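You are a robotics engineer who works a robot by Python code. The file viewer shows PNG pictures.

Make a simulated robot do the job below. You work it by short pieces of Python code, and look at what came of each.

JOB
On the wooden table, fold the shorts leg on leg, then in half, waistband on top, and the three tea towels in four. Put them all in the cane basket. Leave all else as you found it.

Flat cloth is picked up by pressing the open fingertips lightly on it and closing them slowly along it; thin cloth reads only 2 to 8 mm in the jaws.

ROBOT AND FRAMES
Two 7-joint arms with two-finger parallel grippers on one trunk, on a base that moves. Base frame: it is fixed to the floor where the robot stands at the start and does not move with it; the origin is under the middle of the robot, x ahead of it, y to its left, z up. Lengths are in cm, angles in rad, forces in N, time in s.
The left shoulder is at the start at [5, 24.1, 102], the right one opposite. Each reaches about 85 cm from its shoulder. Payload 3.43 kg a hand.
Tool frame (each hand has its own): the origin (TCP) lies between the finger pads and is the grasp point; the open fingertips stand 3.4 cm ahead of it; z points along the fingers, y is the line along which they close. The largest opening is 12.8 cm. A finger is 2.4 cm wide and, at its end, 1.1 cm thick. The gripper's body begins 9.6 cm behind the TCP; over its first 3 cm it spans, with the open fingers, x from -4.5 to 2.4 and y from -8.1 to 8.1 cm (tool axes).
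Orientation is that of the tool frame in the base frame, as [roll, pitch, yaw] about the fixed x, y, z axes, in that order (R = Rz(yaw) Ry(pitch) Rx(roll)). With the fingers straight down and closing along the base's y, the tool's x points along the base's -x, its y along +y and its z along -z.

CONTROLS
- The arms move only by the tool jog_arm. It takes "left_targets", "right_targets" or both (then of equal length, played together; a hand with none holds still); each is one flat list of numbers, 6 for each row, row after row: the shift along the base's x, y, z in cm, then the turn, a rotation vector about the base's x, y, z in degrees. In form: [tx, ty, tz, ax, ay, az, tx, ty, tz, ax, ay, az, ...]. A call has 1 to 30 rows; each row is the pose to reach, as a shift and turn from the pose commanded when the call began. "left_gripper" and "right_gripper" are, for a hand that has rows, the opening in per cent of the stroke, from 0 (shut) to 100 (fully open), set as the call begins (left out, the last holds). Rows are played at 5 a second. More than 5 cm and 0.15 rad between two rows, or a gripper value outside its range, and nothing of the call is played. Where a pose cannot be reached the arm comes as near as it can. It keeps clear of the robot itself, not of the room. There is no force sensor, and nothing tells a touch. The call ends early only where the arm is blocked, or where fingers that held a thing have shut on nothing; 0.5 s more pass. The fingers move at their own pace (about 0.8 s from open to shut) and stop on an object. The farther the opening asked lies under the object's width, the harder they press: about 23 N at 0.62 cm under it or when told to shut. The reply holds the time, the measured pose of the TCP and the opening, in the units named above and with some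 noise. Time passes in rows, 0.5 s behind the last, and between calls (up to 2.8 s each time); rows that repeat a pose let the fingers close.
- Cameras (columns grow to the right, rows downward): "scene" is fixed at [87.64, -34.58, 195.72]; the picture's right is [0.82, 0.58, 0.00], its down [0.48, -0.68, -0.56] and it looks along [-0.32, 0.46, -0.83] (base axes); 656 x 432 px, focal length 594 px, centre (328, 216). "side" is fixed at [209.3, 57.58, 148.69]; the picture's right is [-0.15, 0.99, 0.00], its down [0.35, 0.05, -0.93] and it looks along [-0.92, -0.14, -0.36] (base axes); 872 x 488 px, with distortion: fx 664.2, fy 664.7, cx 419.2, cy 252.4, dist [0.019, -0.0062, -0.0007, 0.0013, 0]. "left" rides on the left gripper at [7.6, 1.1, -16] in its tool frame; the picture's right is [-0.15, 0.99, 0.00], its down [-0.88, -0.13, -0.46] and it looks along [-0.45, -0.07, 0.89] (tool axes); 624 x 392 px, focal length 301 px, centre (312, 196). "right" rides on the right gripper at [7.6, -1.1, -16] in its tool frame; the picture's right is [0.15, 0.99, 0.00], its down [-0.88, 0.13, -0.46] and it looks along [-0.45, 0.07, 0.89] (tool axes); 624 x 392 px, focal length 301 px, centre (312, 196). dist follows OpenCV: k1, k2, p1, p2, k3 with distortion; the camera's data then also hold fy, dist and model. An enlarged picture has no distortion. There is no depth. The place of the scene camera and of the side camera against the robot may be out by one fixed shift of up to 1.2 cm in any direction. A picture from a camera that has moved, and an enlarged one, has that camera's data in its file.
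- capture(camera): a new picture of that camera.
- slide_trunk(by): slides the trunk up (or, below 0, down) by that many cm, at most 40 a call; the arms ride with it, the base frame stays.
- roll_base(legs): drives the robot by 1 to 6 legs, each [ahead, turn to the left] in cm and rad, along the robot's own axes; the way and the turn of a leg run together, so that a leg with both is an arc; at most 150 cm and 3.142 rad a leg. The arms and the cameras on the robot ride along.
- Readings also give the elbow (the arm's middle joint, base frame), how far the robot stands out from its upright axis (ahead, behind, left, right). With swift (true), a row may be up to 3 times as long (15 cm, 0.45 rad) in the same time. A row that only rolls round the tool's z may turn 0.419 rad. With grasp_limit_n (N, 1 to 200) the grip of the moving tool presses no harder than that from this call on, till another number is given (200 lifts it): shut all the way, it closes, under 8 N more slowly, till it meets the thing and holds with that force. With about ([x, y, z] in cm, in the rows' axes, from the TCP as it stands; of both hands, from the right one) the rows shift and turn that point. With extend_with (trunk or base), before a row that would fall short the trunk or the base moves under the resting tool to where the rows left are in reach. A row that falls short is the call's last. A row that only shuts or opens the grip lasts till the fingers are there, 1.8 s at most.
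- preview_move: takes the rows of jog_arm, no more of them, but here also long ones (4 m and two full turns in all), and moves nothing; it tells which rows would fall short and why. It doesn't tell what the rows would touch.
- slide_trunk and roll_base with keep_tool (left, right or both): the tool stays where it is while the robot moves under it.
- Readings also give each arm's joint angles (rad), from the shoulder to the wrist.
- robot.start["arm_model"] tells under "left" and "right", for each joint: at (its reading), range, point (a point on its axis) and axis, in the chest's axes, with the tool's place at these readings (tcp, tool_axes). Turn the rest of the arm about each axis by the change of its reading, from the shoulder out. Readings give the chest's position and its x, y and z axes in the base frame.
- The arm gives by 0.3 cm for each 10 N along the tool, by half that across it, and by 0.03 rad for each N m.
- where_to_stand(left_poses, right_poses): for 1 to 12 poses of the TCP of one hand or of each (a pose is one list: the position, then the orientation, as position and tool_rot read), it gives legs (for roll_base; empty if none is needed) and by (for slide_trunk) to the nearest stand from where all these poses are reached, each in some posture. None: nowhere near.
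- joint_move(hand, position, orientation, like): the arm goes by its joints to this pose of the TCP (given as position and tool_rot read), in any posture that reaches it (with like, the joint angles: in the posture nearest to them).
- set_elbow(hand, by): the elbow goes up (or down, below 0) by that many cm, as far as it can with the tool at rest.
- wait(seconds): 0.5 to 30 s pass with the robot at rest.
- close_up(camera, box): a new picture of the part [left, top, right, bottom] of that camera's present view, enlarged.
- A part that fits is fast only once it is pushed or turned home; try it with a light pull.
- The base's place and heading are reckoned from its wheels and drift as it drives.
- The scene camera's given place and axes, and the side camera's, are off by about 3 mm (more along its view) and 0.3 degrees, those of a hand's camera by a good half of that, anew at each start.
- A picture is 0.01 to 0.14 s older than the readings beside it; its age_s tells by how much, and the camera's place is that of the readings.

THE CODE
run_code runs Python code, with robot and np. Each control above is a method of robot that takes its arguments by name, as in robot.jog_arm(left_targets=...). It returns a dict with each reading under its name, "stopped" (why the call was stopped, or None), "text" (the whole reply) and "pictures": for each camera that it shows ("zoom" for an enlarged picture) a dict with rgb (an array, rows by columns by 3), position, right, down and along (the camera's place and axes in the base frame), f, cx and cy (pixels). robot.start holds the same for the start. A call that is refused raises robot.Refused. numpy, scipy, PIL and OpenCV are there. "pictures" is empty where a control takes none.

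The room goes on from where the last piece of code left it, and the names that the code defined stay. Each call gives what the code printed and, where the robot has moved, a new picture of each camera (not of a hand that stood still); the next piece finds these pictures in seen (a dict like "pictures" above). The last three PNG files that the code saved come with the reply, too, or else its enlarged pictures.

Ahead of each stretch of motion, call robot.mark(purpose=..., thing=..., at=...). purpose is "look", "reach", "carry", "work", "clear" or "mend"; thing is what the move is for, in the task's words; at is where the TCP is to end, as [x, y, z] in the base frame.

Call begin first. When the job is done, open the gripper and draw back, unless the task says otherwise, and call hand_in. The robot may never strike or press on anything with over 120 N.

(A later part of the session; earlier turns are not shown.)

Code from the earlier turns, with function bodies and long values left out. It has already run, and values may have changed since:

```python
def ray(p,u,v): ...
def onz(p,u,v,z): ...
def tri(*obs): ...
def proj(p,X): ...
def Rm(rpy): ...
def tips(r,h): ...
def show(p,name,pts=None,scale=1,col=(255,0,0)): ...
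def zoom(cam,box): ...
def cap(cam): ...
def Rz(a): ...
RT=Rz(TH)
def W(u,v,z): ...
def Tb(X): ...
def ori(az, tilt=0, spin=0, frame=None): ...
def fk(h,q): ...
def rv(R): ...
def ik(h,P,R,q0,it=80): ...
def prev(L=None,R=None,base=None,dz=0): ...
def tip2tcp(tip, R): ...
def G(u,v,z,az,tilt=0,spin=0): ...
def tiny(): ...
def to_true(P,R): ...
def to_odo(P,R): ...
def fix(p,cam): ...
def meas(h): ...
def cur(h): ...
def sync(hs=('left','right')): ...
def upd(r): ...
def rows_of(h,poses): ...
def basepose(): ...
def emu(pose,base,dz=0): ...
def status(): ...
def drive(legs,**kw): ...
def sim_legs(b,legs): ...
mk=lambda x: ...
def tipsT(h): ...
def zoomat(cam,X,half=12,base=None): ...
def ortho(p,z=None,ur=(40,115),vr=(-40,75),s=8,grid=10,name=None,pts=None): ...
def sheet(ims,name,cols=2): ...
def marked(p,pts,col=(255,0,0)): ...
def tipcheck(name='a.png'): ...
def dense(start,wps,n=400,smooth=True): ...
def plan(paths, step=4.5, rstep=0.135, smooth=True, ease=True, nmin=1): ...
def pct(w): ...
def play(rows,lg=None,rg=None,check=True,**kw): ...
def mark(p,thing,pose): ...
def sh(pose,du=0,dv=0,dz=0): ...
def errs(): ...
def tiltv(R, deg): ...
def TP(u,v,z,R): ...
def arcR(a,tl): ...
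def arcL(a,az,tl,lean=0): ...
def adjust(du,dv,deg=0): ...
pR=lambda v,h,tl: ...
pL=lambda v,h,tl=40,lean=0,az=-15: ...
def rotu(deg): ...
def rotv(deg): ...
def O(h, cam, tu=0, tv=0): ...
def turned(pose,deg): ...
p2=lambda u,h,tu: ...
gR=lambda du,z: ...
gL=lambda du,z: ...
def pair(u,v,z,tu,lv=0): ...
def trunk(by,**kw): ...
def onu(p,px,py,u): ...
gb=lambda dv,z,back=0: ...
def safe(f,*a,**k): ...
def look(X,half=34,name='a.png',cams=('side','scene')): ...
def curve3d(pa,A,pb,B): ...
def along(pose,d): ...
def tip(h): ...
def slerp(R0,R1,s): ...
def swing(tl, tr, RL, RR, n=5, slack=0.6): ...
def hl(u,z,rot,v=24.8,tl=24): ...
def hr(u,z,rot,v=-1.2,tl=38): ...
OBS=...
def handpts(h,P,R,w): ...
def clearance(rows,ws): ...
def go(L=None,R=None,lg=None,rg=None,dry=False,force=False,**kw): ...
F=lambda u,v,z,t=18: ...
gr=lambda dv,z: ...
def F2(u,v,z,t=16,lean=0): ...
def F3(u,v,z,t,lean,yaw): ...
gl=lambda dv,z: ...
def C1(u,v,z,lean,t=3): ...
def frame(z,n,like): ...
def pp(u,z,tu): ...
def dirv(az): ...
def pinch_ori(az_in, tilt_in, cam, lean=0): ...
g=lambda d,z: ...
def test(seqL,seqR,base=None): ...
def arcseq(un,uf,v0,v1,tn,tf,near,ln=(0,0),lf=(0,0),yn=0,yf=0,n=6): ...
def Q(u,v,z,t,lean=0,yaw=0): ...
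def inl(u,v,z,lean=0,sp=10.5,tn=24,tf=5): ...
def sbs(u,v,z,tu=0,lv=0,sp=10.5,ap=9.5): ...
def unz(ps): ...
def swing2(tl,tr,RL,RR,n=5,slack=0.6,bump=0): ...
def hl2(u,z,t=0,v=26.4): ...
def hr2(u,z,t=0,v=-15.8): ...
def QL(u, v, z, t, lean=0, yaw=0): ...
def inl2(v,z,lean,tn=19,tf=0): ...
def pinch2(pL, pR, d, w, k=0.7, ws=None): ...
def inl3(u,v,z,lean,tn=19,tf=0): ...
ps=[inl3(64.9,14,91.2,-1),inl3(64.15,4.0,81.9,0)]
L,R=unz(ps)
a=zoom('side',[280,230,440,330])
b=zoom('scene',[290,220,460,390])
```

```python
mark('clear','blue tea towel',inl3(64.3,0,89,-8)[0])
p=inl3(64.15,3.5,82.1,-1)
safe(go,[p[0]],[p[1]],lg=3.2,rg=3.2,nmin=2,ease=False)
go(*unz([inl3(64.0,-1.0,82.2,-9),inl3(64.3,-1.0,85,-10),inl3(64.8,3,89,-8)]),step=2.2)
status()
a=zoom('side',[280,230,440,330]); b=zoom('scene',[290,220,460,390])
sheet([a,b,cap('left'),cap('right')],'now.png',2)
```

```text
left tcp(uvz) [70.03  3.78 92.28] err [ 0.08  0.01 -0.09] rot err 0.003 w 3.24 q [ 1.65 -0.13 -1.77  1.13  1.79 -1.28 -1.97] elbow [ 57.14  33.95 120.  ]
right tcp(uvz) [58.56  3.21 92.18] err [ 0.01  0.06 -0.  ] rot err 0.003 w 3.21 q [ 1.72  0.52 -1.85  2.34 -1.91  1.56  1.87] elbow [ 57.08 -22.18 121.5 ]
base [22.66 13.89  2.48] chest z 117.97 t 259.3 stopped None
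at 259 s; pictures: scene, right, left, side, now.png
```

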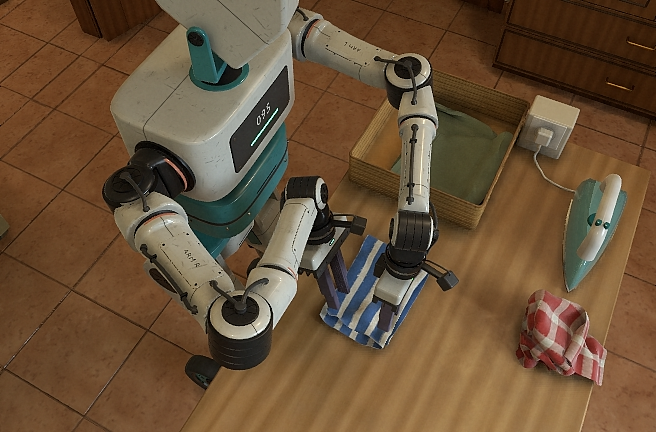

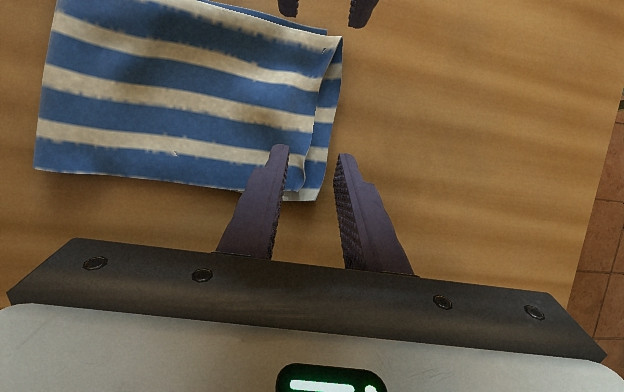

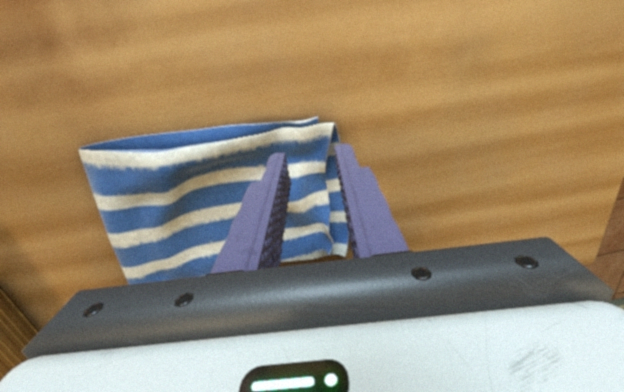

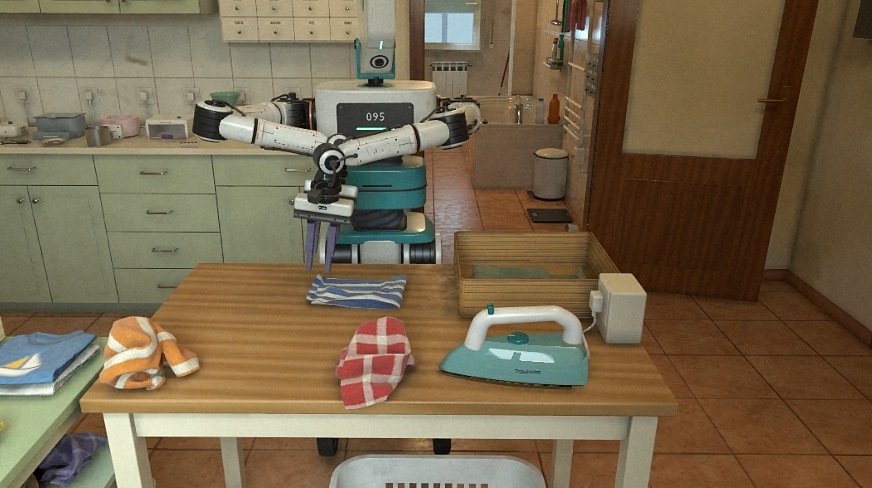

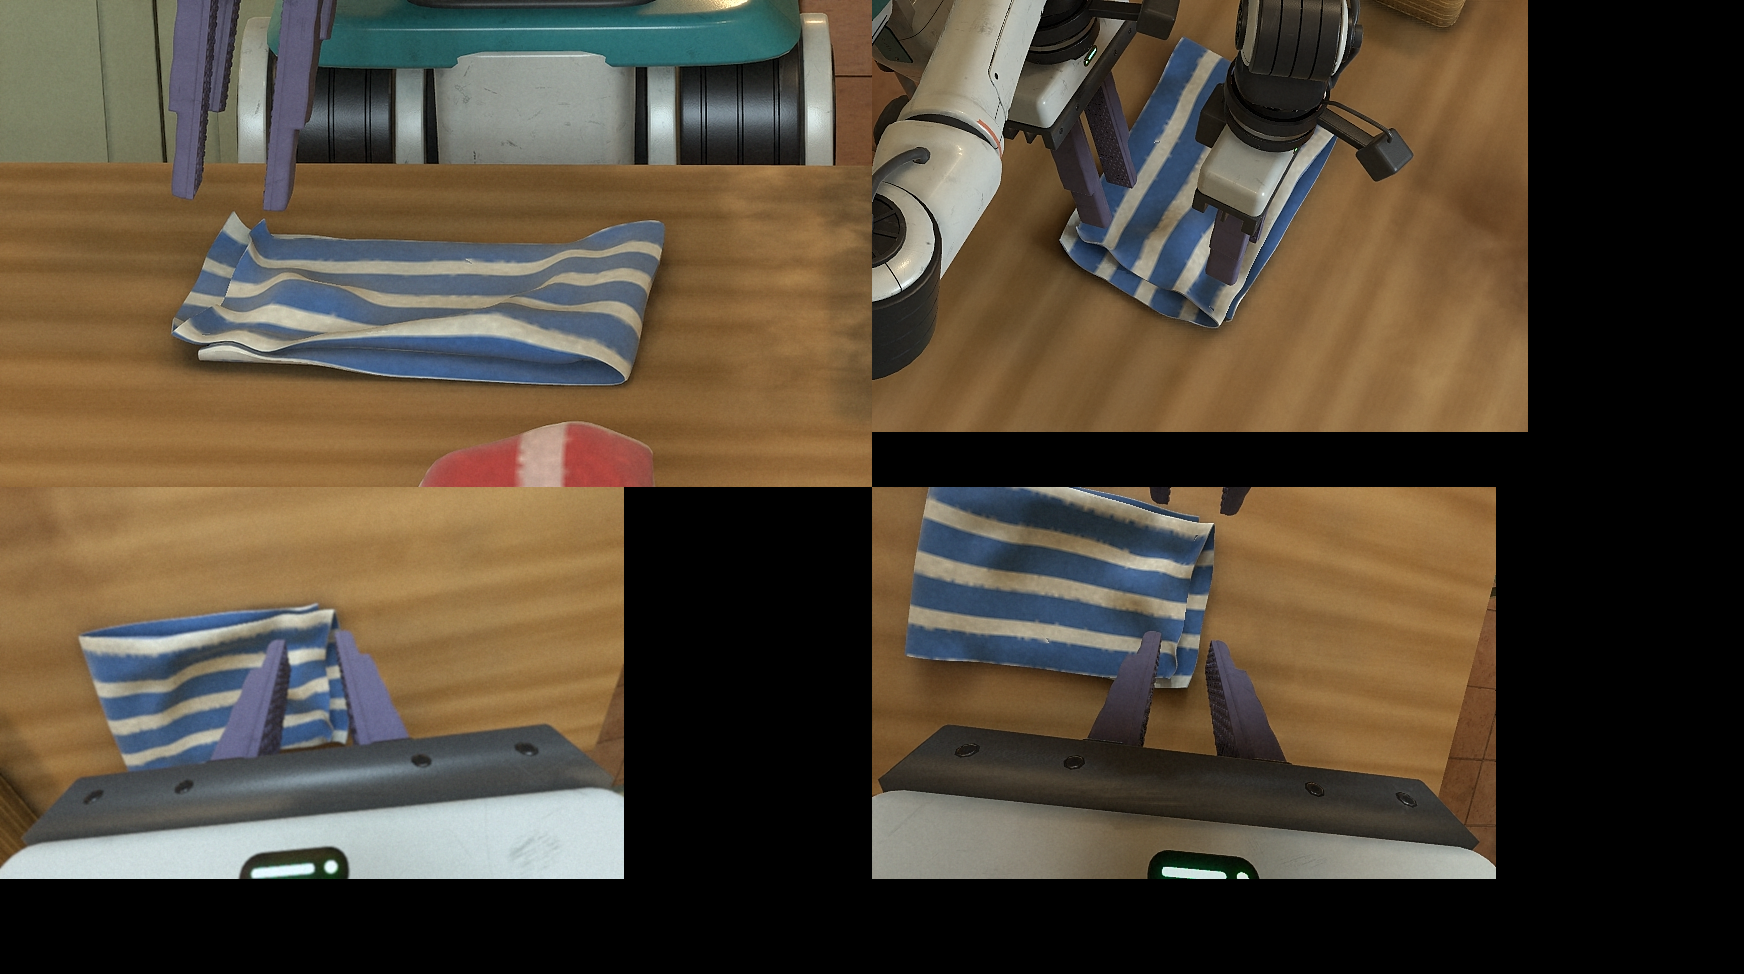

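```python
pr=cap('right');pl=cap('left')
X,e=tri((a,662,224),(pr,35,169));print(Tb(X).round(1),e)
X,e=tri((a,631,368),(pl,80,150));print(Tb(X).round(1),e)
X,e=tri((a,234,212),(pr,316,201));print(Tb(X).round(1),e)
X,e=tri((a,173,331),(pr,342,37));print(Tb(X).round(1),e)
c=zoom('scene',[340,55,540,232]);d=zoom('side',[445,215,635,325])
sheet([c,d],'now.png',2)
```

```text
[56.4 23.7 81.7] [0.04, 0.04]
[72.3 22.5 80.6] [0.32, 0.32]
[56.3  0.8 82.2] [0.13, 0.13]
[71.   0.3 82. ] [0.04, 0.04]
at 259 s; pictures: now.png
```

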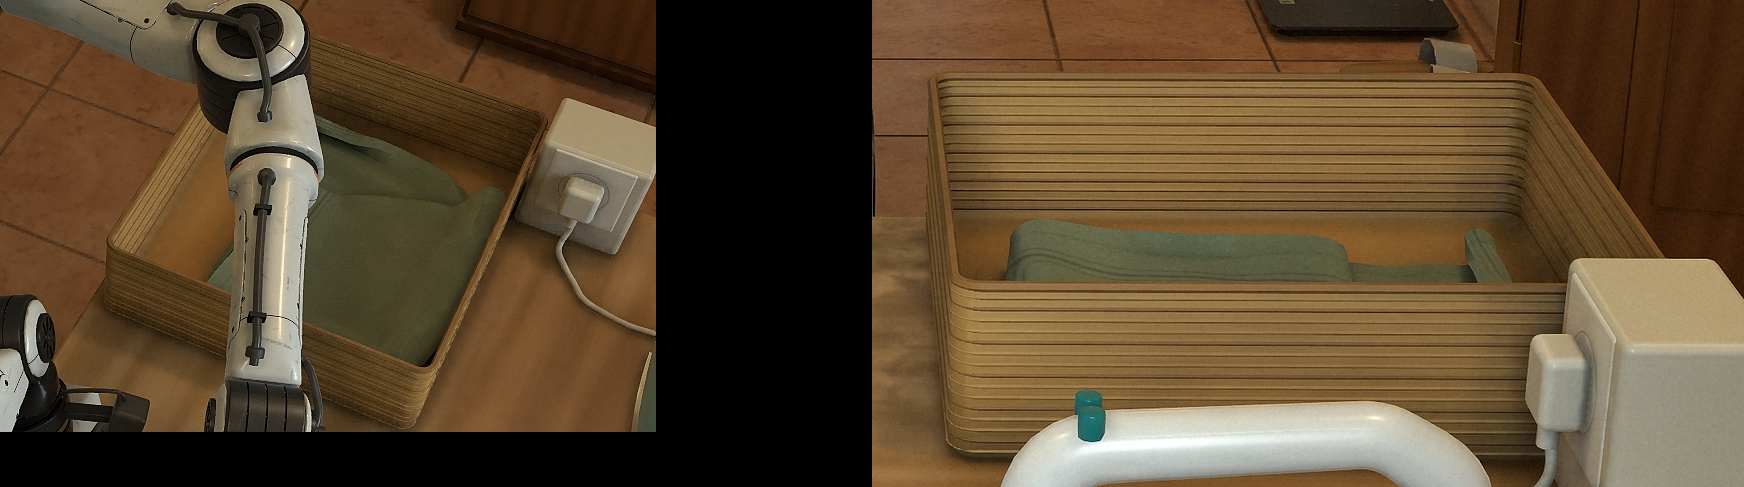

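```python
def gen(u,v,z,yaw,tb,lv,sp=10.4,ap=9.5):
    # two hands close together; yaw: heading of the line from right to left hand; tb: fingers pointed toward the closing direction (yaw-90), lv: toward yaw
    d=np.array([np.cos(np.radians(yaw)),np.sin(np.radians(yaw))])
    Y=RT@Rz(np.radians(yaw-90))@RT.T
    return TP(u+d[0]*sp/2,v+d[1]*sp/2,z,Y@O('left',90,tb,-ap+lv)),TP(u-d[0]*sp/2,v-d[1]*sp/2,z,Y@O('right',90,tb,ap+lv))
a_,b_=gen(64.4,21,80,0,3,9.5);c_,d_=inl3(64.4,21,80,-3);print(np.abs(a_[1]-c_[1]).max(),np.abs(b_[1]-d_[1]).max())
pre=[gen(64.4,15,88,0,3,9.5),gen(64.4,21,80,0,5,9.5),gen(64.4,14,95,0,3,9.5),gen(65,16,112,20,3,9.5),gen(68,30,117,60,5,10)]
for lv in(8,16,24):
    ps=pre+[gen(74,47,117,90,10,lv),gen(75,47,104,90,10,lv),gen(67,47,94,90,15,lv),gen(58,47,85,90,20,lv),gen(53,47,85.5,90,12,lv),gen(55,47,96,90,5,lv)]
    print(lv,prev(*unz(ps))[:400])
```

```text
2.220446049250313e-16 2.220446049250313e-16
8 right hand would fall short: row 6, 7, 8, 9, 10, 11 (row 6: the arm would meet the robot's body; short by 7.6 cm and 0.227 rad; no clear posture reaches the last pose from here; with extend_with the robot looks for a place from which the rows are in reach)
16 right hand would fall short: row 6, 7 (row 6: the arm would meet the robot's body; short by 4.7 cm and 0.14 rad; no clear posture reaches the last pose from here; with extend_with the robot looks for a place from which the rows are in reach)
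24 right hand would fall short: row 6 (row 6: the arm would meet the robot's body; short by 1.0 cm and 0.035 rad; the last pose is in reach with the trunk moved by 5.0 cm; with extend_with the robot looks for a place from which the rows are in reach)
at 259 s; pictures: scene, side
```

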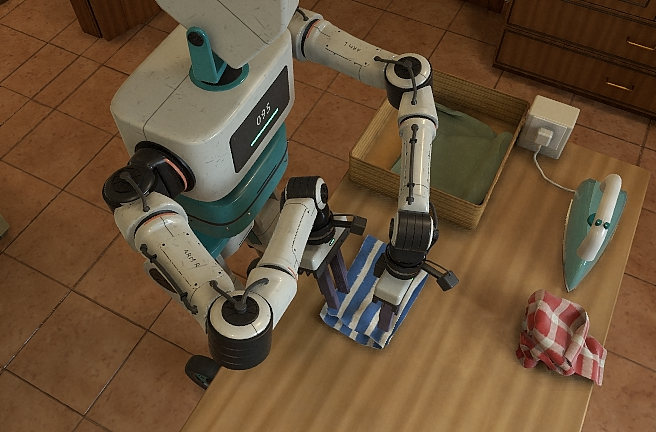

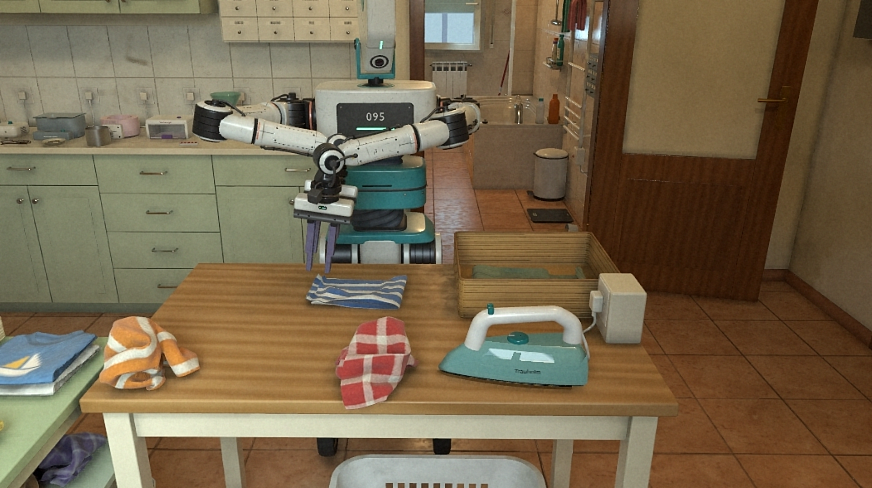

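```python
print(OBS)
for hd in(32,41,48):
  B=(22.66,13.9,hd)
  for vc in(47,62):
    for lv in(8,14):
        ps=[gen(74,vc,115,90,12,lv),gen(75,vc,104,90,12,lv),gen(67,vc,94,90,15,lv),gen(58,vc,85,90,20,lv),gen(53,vc,85.5,90,12,lv),gen(55,vc,96,90,5,lv)]
        L,R=unz(pre[:3]+[gen(65,16,116,30,3,9.5)]);l,r=unz(ps)
        print(hd,vc,lv,prev(L+[emu(p,B) for p in l],R+[emu(p,B) for p in r])[:200])
```

```text
{'basket right': ((44.7, 77.9), (35.8, 36.8), (79, 90)), 'basket left': ((44.7, 77.9), (72.2, 73.2), (79, 90)), 'basket near': ((44.7, 45.7), (35.8, 73.2), (79, 90)), 'basket far': ((76.9, 77.9), (35.8, 73.2), (79, 90)), 'iron': ((95, 109), (30, 62), (79, 96)), 'socket': ((78, 91), (63, 76), (79, 93))}
32 47 8 left hand would fall short: row 5 (row 5: the arm is stretched; short by 0.3 cm and 0.017 rad; another posture of the arm reaches the last pose; with extend_with the robot looks for a place from which
32 47 14 every row is in reach
32 62 8 left hand would fall short: row 5, 6 (row 5: joint 4 at its end (1 is at the shoulder); short by 9.5 cm and 0.175 rad; another posture of the arm reaches the last pose; with extend_with the robot look
32 62 14 left hand would fall short: row 5, 6 (row 5: joint 4 at its end (1 is at the shoulder); short by 7.9 cm and 0.157 rad; another posture of the arm reaches the last pose; with extend_with the robot look
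41 47 8 left hand would fall short: row 5, 6 (row 5: the arm is stretched; short by 5.5 cm and 0.14 rad; another posture of the arm reaches the last pose; with extend_with the robot looks for a place from whi
41 47 14 left hand would fall short: row 5, 6 (row 5: the arm would meet the robot's body; short by 4.9 cm and 0.122 rad; another posture of the arm reaches the last pose; with extend_with the robot looks for 
41 62 8 left hand would fall short: row 5, 6, 7 (row 5: the arm is stretched; short by 13.1 cm and 0.209 rad; another posture of the arm reaches the last pose; with extend_with the robot looks for a place fro
41 62 14 left hand would fall short: row 5, 6, 7 (row 5: the arm is stretched; short by 12.0 cm and 0.192 rad; another posture of the arm reaches the last pose; with extend_with the robot looks for a place fro
48 47 8 left hand would fall short: row 5, 6, 7 (row 5: the arm would meet the robot's body; short by 9.8 cm and 0.14 rad; another posture of the arm reaches the last pose; with extend_with the robot looks fo
48 47 14 left hand would fall short: row 5, 6, 7 (row 5: the arm would meet the robot's body; short by 9.4 cm and 0.14 rad; another posture of the arm reaches the last pose; with extend_with the robot looks fo
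48 62 8 left hand would fall short: row 5, 6, 7 (row 5: the arm is stretched; short by 15.5 cm and 0.175 rad; another posture of the arm reaches the last pose; with extend_with the robot looks for a place fro
48 62 14 left hand would fall short: row 5, 6, 7 (row 5: the arm would meet the robot's body; short by 14.7 cm and 0.175 rad; another posture of the arm reaches the last pose; with extend_with the robot looks
at 259 s; pictures: scene, side
```

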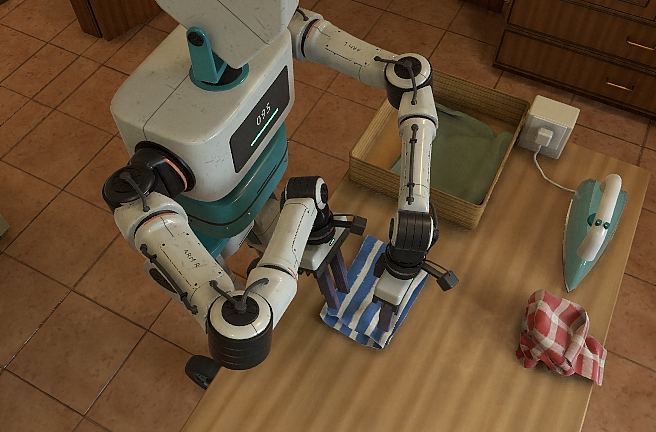

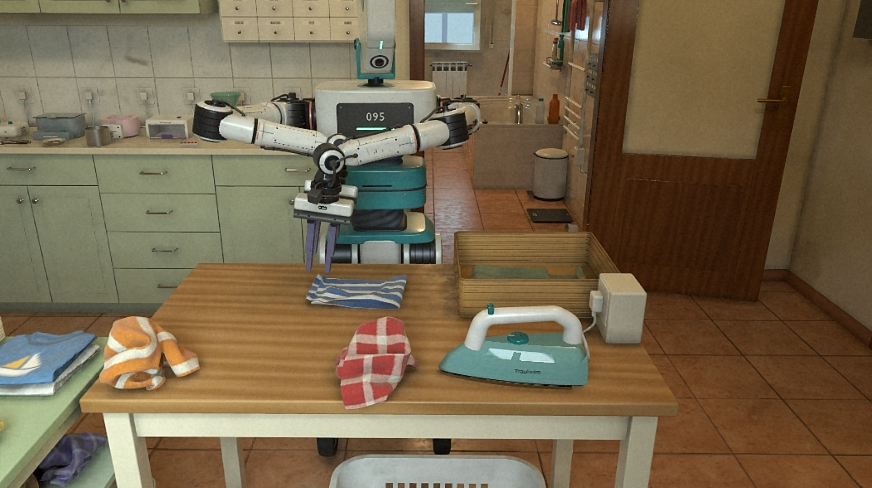

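```python
for hd in(20,27,34,41):
  B=(22.66,13.9,hd)
  for vc in(47,62):
    for lv in(4,10,16):
        ps=[gen(72,vc,115,90,42,lv),gen(75,vc,104,90,42,lv),gen(67,vc,94,90,35,lv),gen(58,vc,85,90,25,lv),gen(53,vc,85.5,90,12,lv),gen(55,vc,96,90,8,lv)]
        L,R=unz(pre[:3]+[gen(65,16,116,30,3,9.5)]);l,r=unz(ps)
        t=prev(L+[emu(p,B) for p in l],R+[emu(p,B) for p in r])
        print(hd,vc,lv,' | '.join(x[:110] for x in t.split('\n')))
```

```text
20 47 4 every row is in reach
20 47 10 every row is in reach
20 47 16 every row is in reach
20 62 4 right hand would fall short: row 5, 6, 7, 8, 9, 10 (row 5: the arm would meet the robot's body; short by 11.6 
20 62 10 right hand would fall short: row 5, 6, 7, 8, 9, 10 (row 5: the arm would meet the robot's body; short by 8.7 c
20 62 16 right hand would fall short: row 5, 6, 7, 8, 9, 10 (row 5: the arm would meet the robot's body; short by 5.1 c
27 47 4 every row is in reach
27 47 10 every row is in reach
27 47 16 every row is in reach
27 62 4 right hand would fall short: row 5, 6, 7, 8, 9, 10 (row 5: the arm would meet the robot's body; short by 6.4 c
27 62 10 right hand would fall short: row 5, 6, 7, 8, 9, 10 (row 5: the arm would meet the robot's body; short by 2.7 c
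27 62 16 every row is in reach
34 47 4 every row is in reach
34 47 10 every row is in reach
34 47 16 every row is in reach
34 62 4 right hand would fall short: row 5, 8, 9 (row 5: the arm would meet the robot's body; short by 0.6 cm and 0.01
34 62 10 every row is in reach
34 62 16 every row is in reach
41 47 4 every row is in reach
41 47 10 every row is in reach
41 47 16 every row is in reach
41 62 4 every row is in reach
41 62 10 every row is in reach
41 62 16 every row is in reach
at 259 s; pictures: scene, side
```

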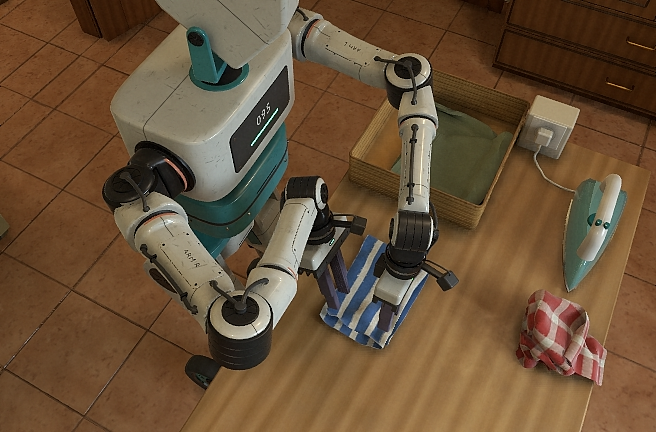

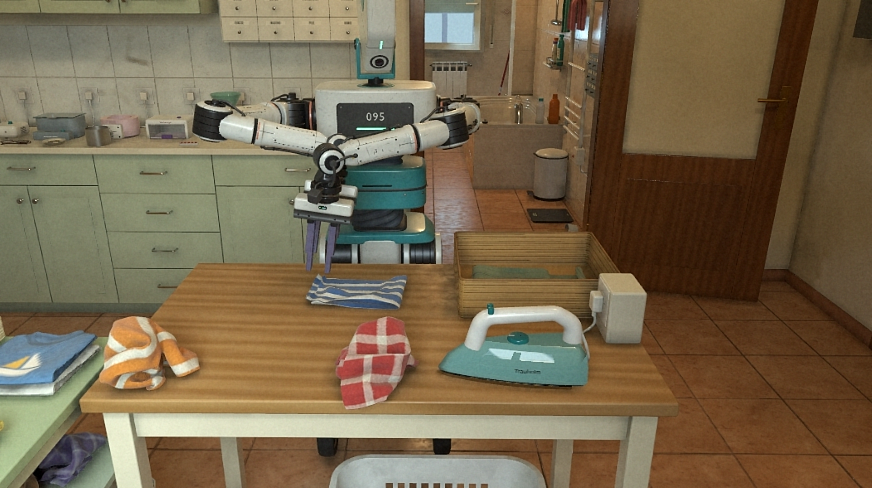

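```python
gL_=QL(69.7,21.6,80.1,0,-5);gR_=QL(59.1,22.1,80.1,19,-5)
L=[sh(gL_,0,-7,8),sh(gL_,0,0,5),sh(gL_,0,0,2)];R=[sh(gR_,0.5,-7,8),sh(gR_,0,0,5),sh(gR_,0,0,2)]
mark('reach','blue tea towel, fold',gL_)
go(L,R,lg=5.4,rg=5.4)
status()
a=zoom('side',[340,230,470,330]); b=zoom('scene',[320,180,480,330])
sheet([a,b,cap('left'),cap('right')],'now.png',2)
```

```text
left tcp(uvz) [69.8  21.95 85.38] err [ 0.1   0.05 -0.11] rot err 0.006 w 5.43 q [ 1.61  0.36 -1.91  1.54  1.66 -1.16 -2.04] elbow [ 55.7  48.9 118.4]
right tcp(uvz) [58.   22.49 85.7 ] err [0.   0.11 0.01] rot err 0.002 w 5.41 q [ 1.52 -0.11 -1.85  1.77 -1.95  1.51  1.97] elbow [ 59.03  -3.16 115.9 ]
base [22.66 13.89  2.48] chest z 117.97 t 261.0 stopped None
at 261 s; pictures: scene, right, left, side, now.png
```

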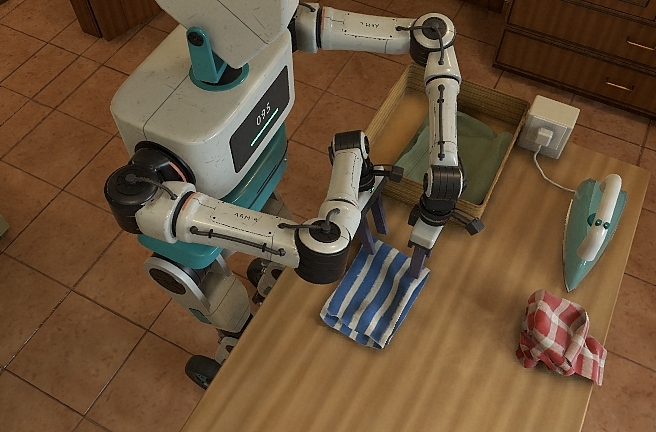

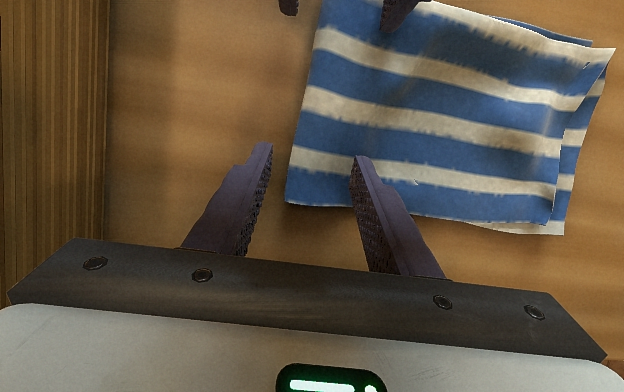

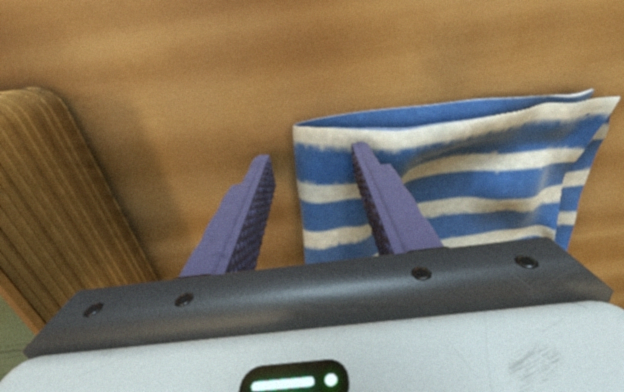

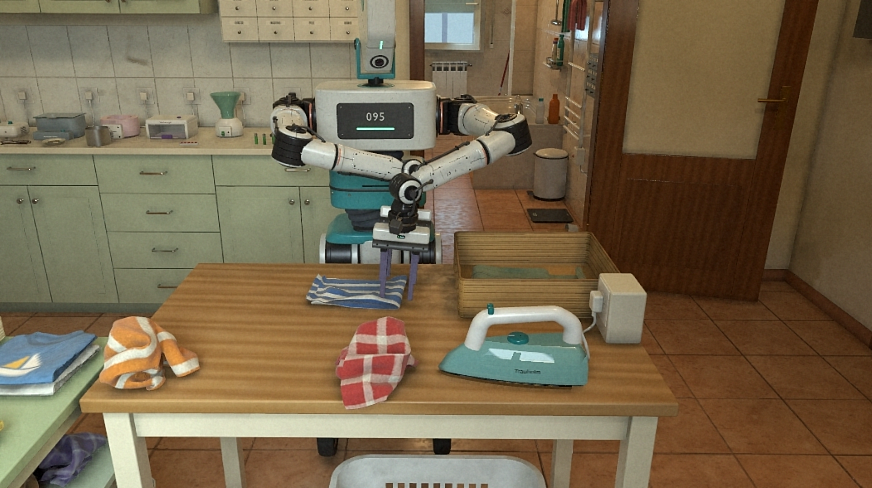

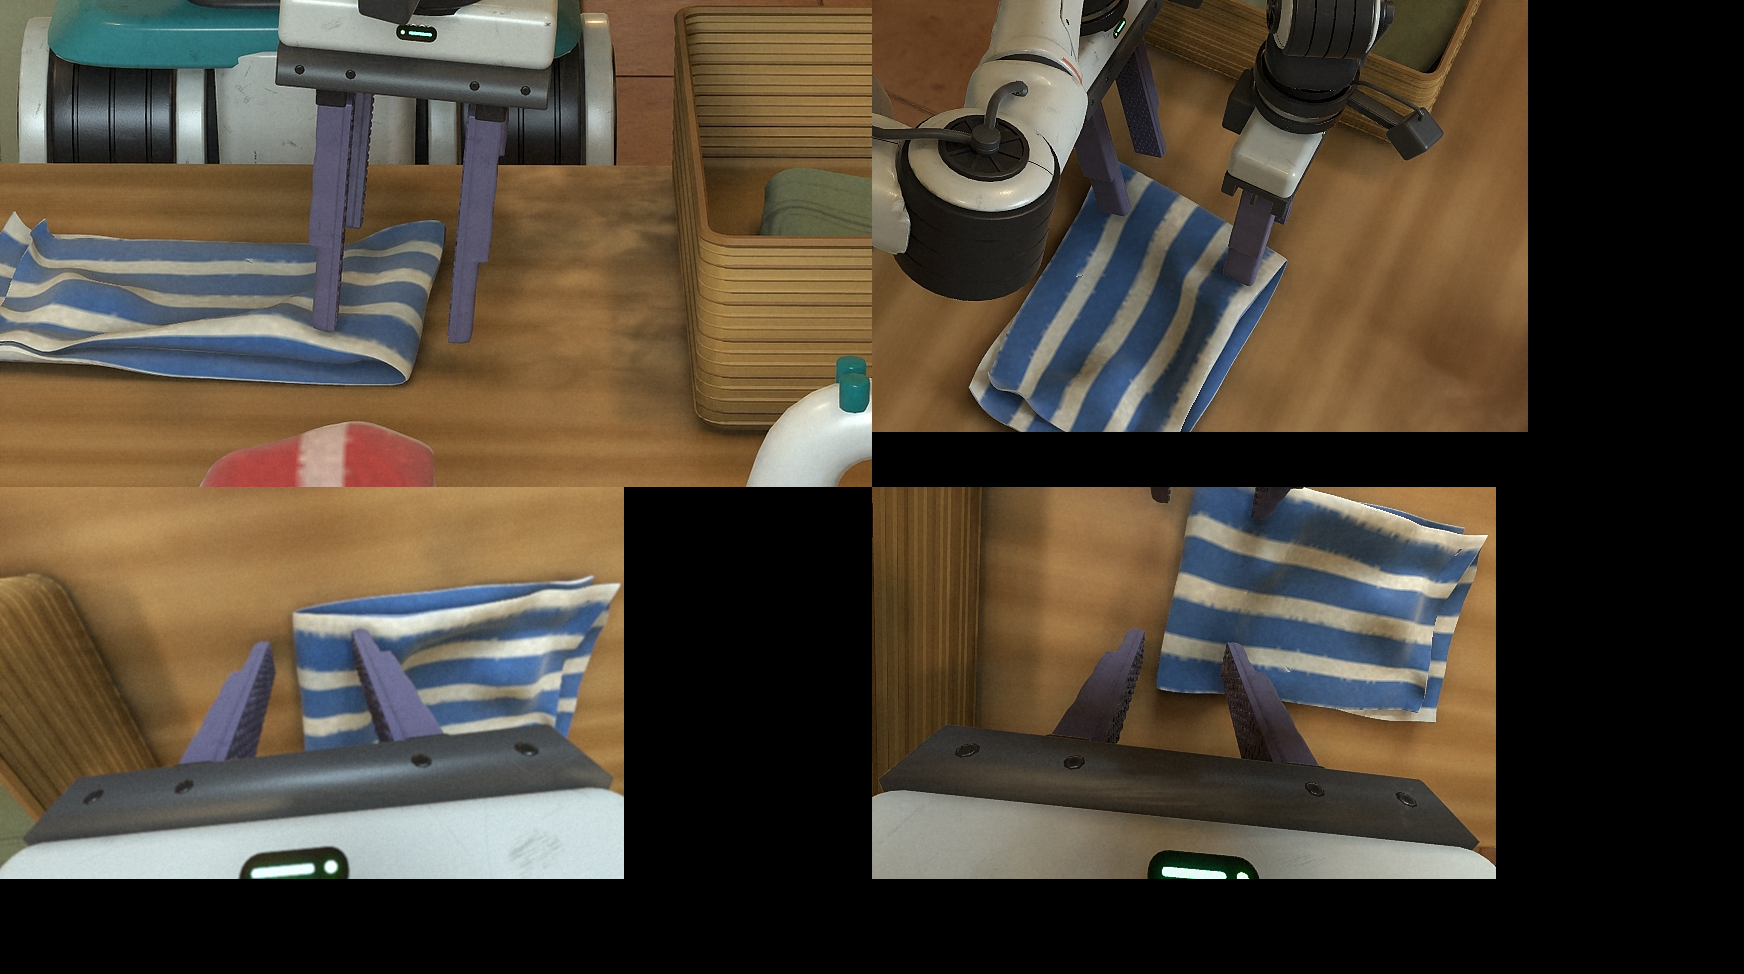

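```python
gL_=sh(gL_,-0.1,-0.8,0);gR_=sh(gR_,0,-0.5,0)
go([gL_],[gR_],step=1.2);print(errs())
print(pinch2(gL_,gR_,(0,-1),5.4,k=0.6));print(errs())
a=zoom('side',[340,230,470,330]); b=zoom('scene',[320,180,480,330])
sheet([a,b,cap('left'),cap('right')],'now.png',2)
```

```text
{'left': (array([0.1 , 0.03, 0.28]), 0.002, 5.45), 'right': (array([0.02, 0.11, 0.18]), 0.004, 5.38)}
[(3.45, 2.5), (1.7, 1.74), (0.44, 1.33)]
{'left': (array([-0.07,  0.  ,  0.22]), 0.005, 0.44), 'right': (array([0.11, 0.19, 0.27]), 0.012, 1.33)}
at 266 s; pictures: scene, right, left, side, now.png
```

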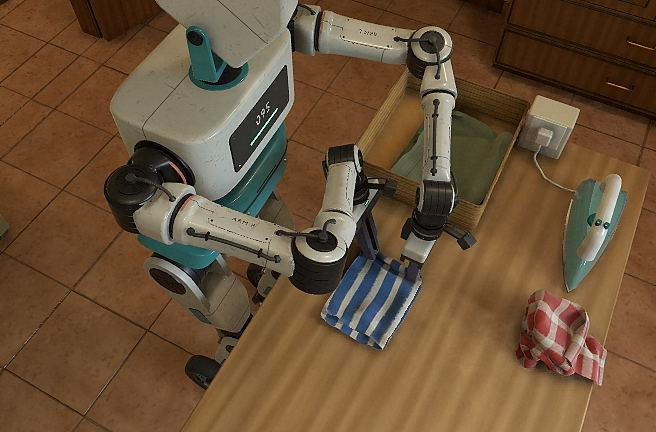

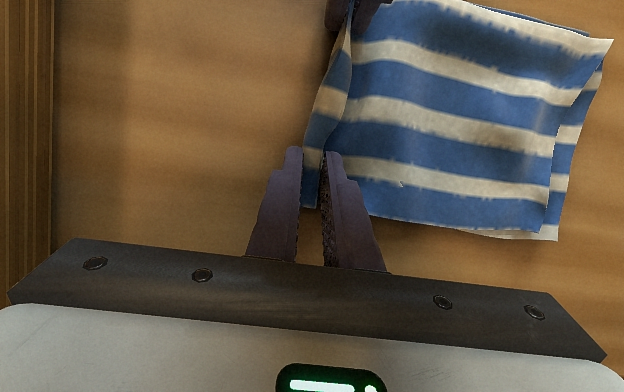

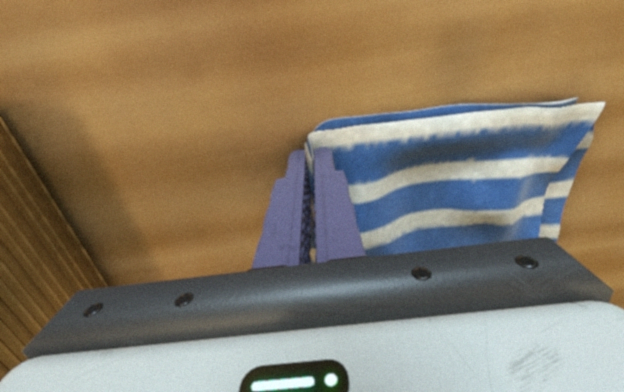

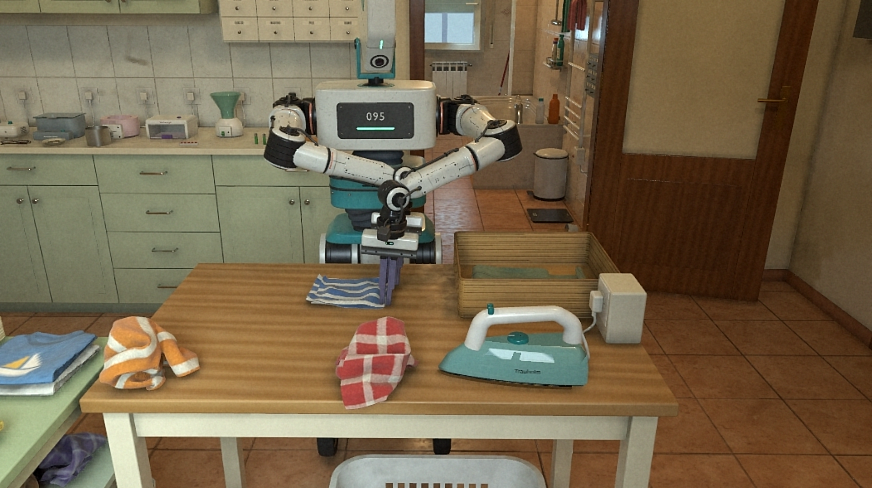

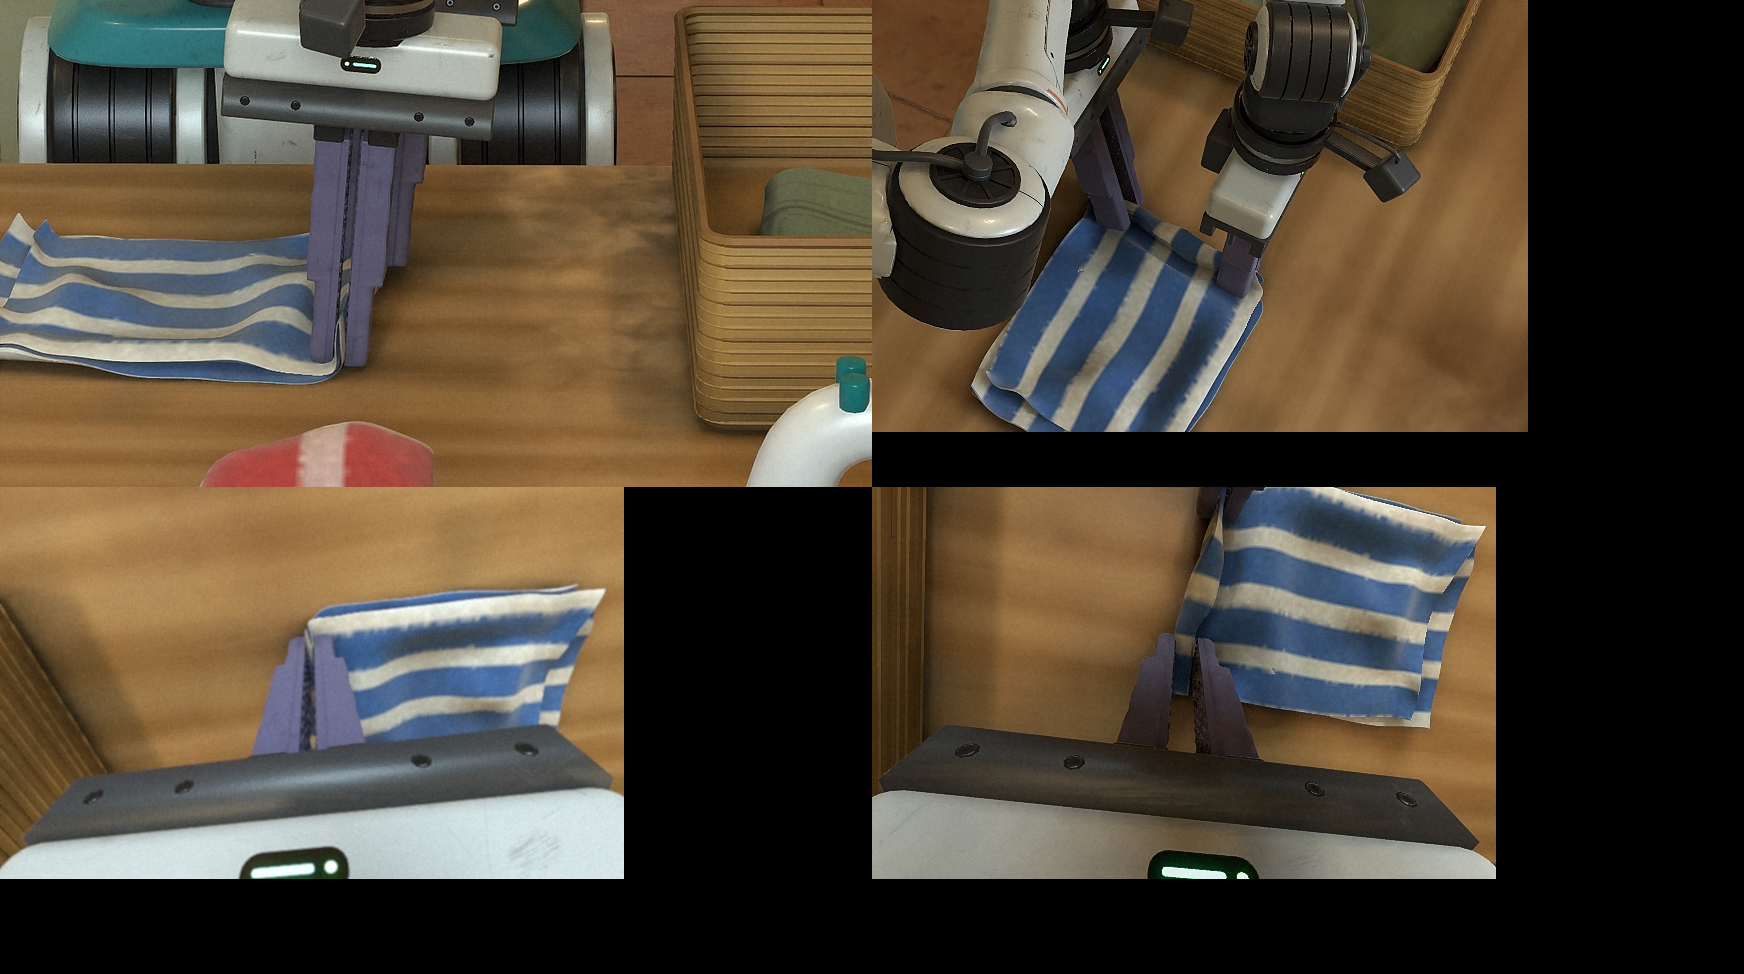

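```python
a=zoom('right',[270,130,390,230]); b=zoom('side',[370,270,420,310]); c=zoom('scene',[345,235,405,285]); d=zoom('left',[270,110,390,200])
sheet([a,b,c,d],'now.png',2)
```

```text
at 266 s; pictures: now.png
```

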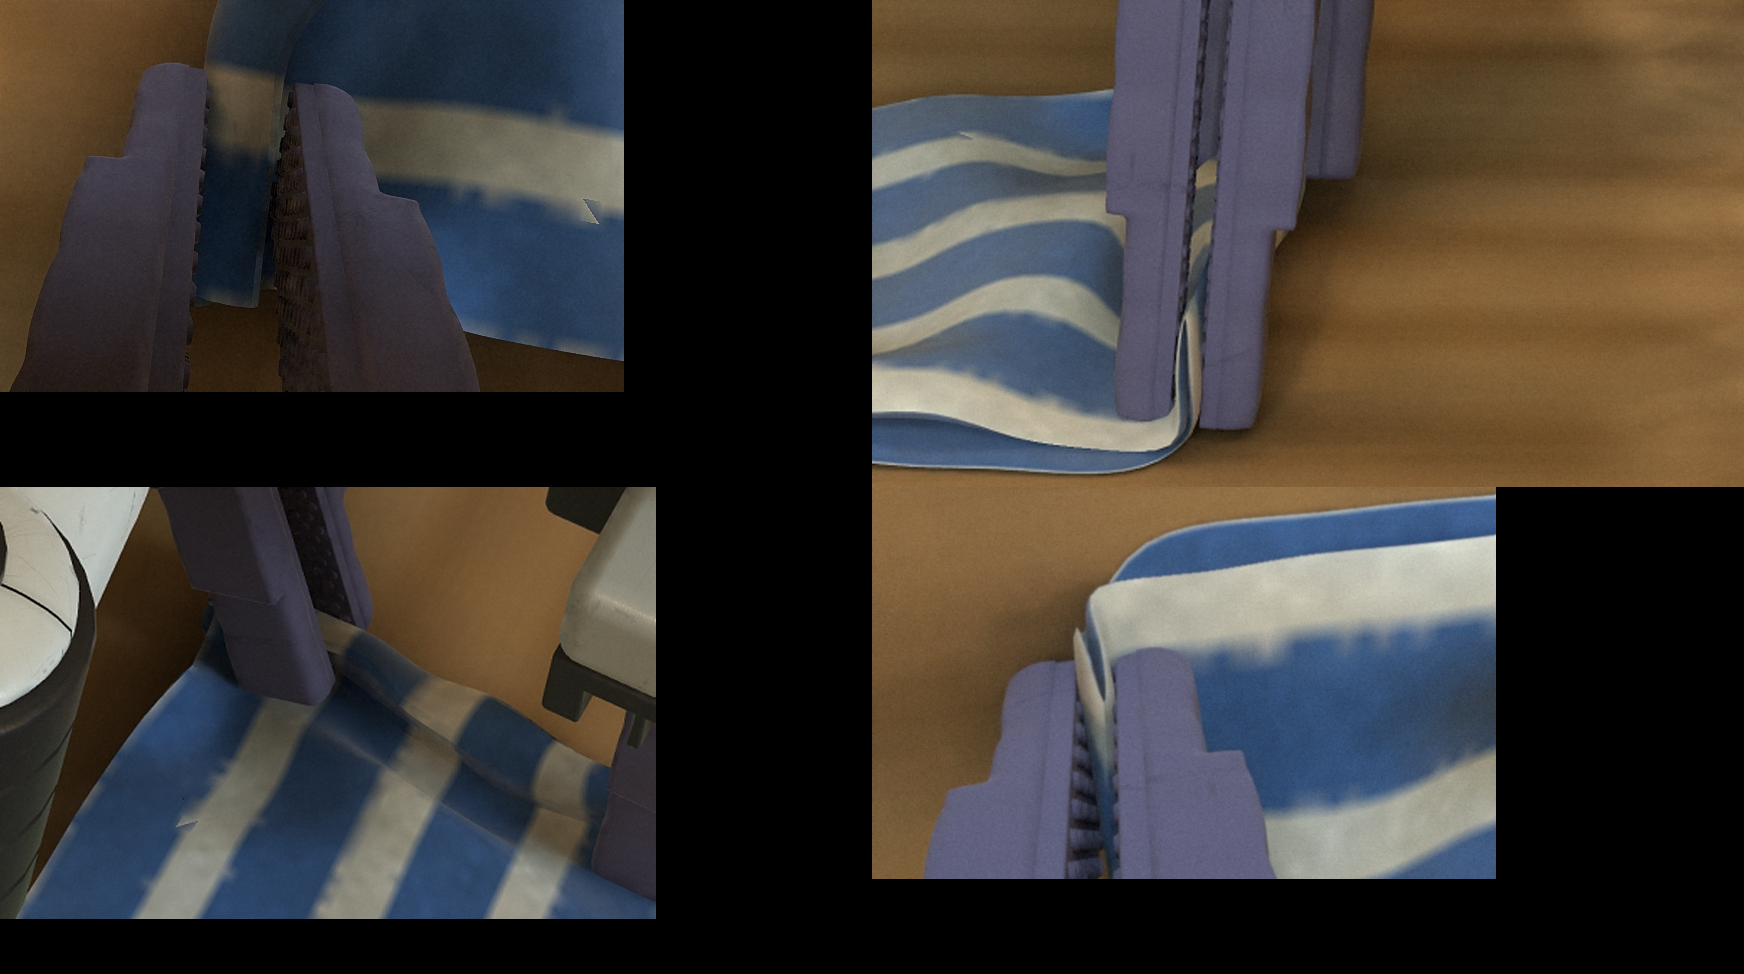

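```python
print(tip('left'),tip('right'))
def rel2(du,dv,dz): return sh(cur('left'),du,dv,dz),sh(cur('right'),du,dv,dz)
ps=[rel2(0,-0.3,3),rel2(0.5,-2,9),rel2(1,-3,17)]
mark('carry','blue tea towel',ps[-1][0])
safe(go,*unz(ps),step=2.6)
status()
a=zoom('side',[300,210,460,320]); b=zoom('scene',[300,190,480,370])
sheet([a,b,cap('left'),cap('right')],'now.png',2)
```

```text
[69.6 19.  80.1] [59.1  19.8  80.49]
left tcp(uvz) [ 70.63  16.29 100.53] err [ 0.03 -0.01  0.04] rot err 0.004 w 0.38 q [ 1.83  0.22 -1.73  1.42  1.87 -1.43 -2.02] elbow [ 56.01  44.61 125.4 ]
right tcp(uvz) [ 58.95  17.11 100.71] err [-0.04  0.03  0.02] rot err 0.004 w 1.27 q [ 1.8   0.12 -1.59  1.98 -1.65  1.68  1.88] elbow [ 59.09  -9.94 124.9 ]
base [22.66 13.9   2.48] chest z 118.01 t 267.9 stopped None
at 268 s; pictures: scene, right, left, side, now.png
```

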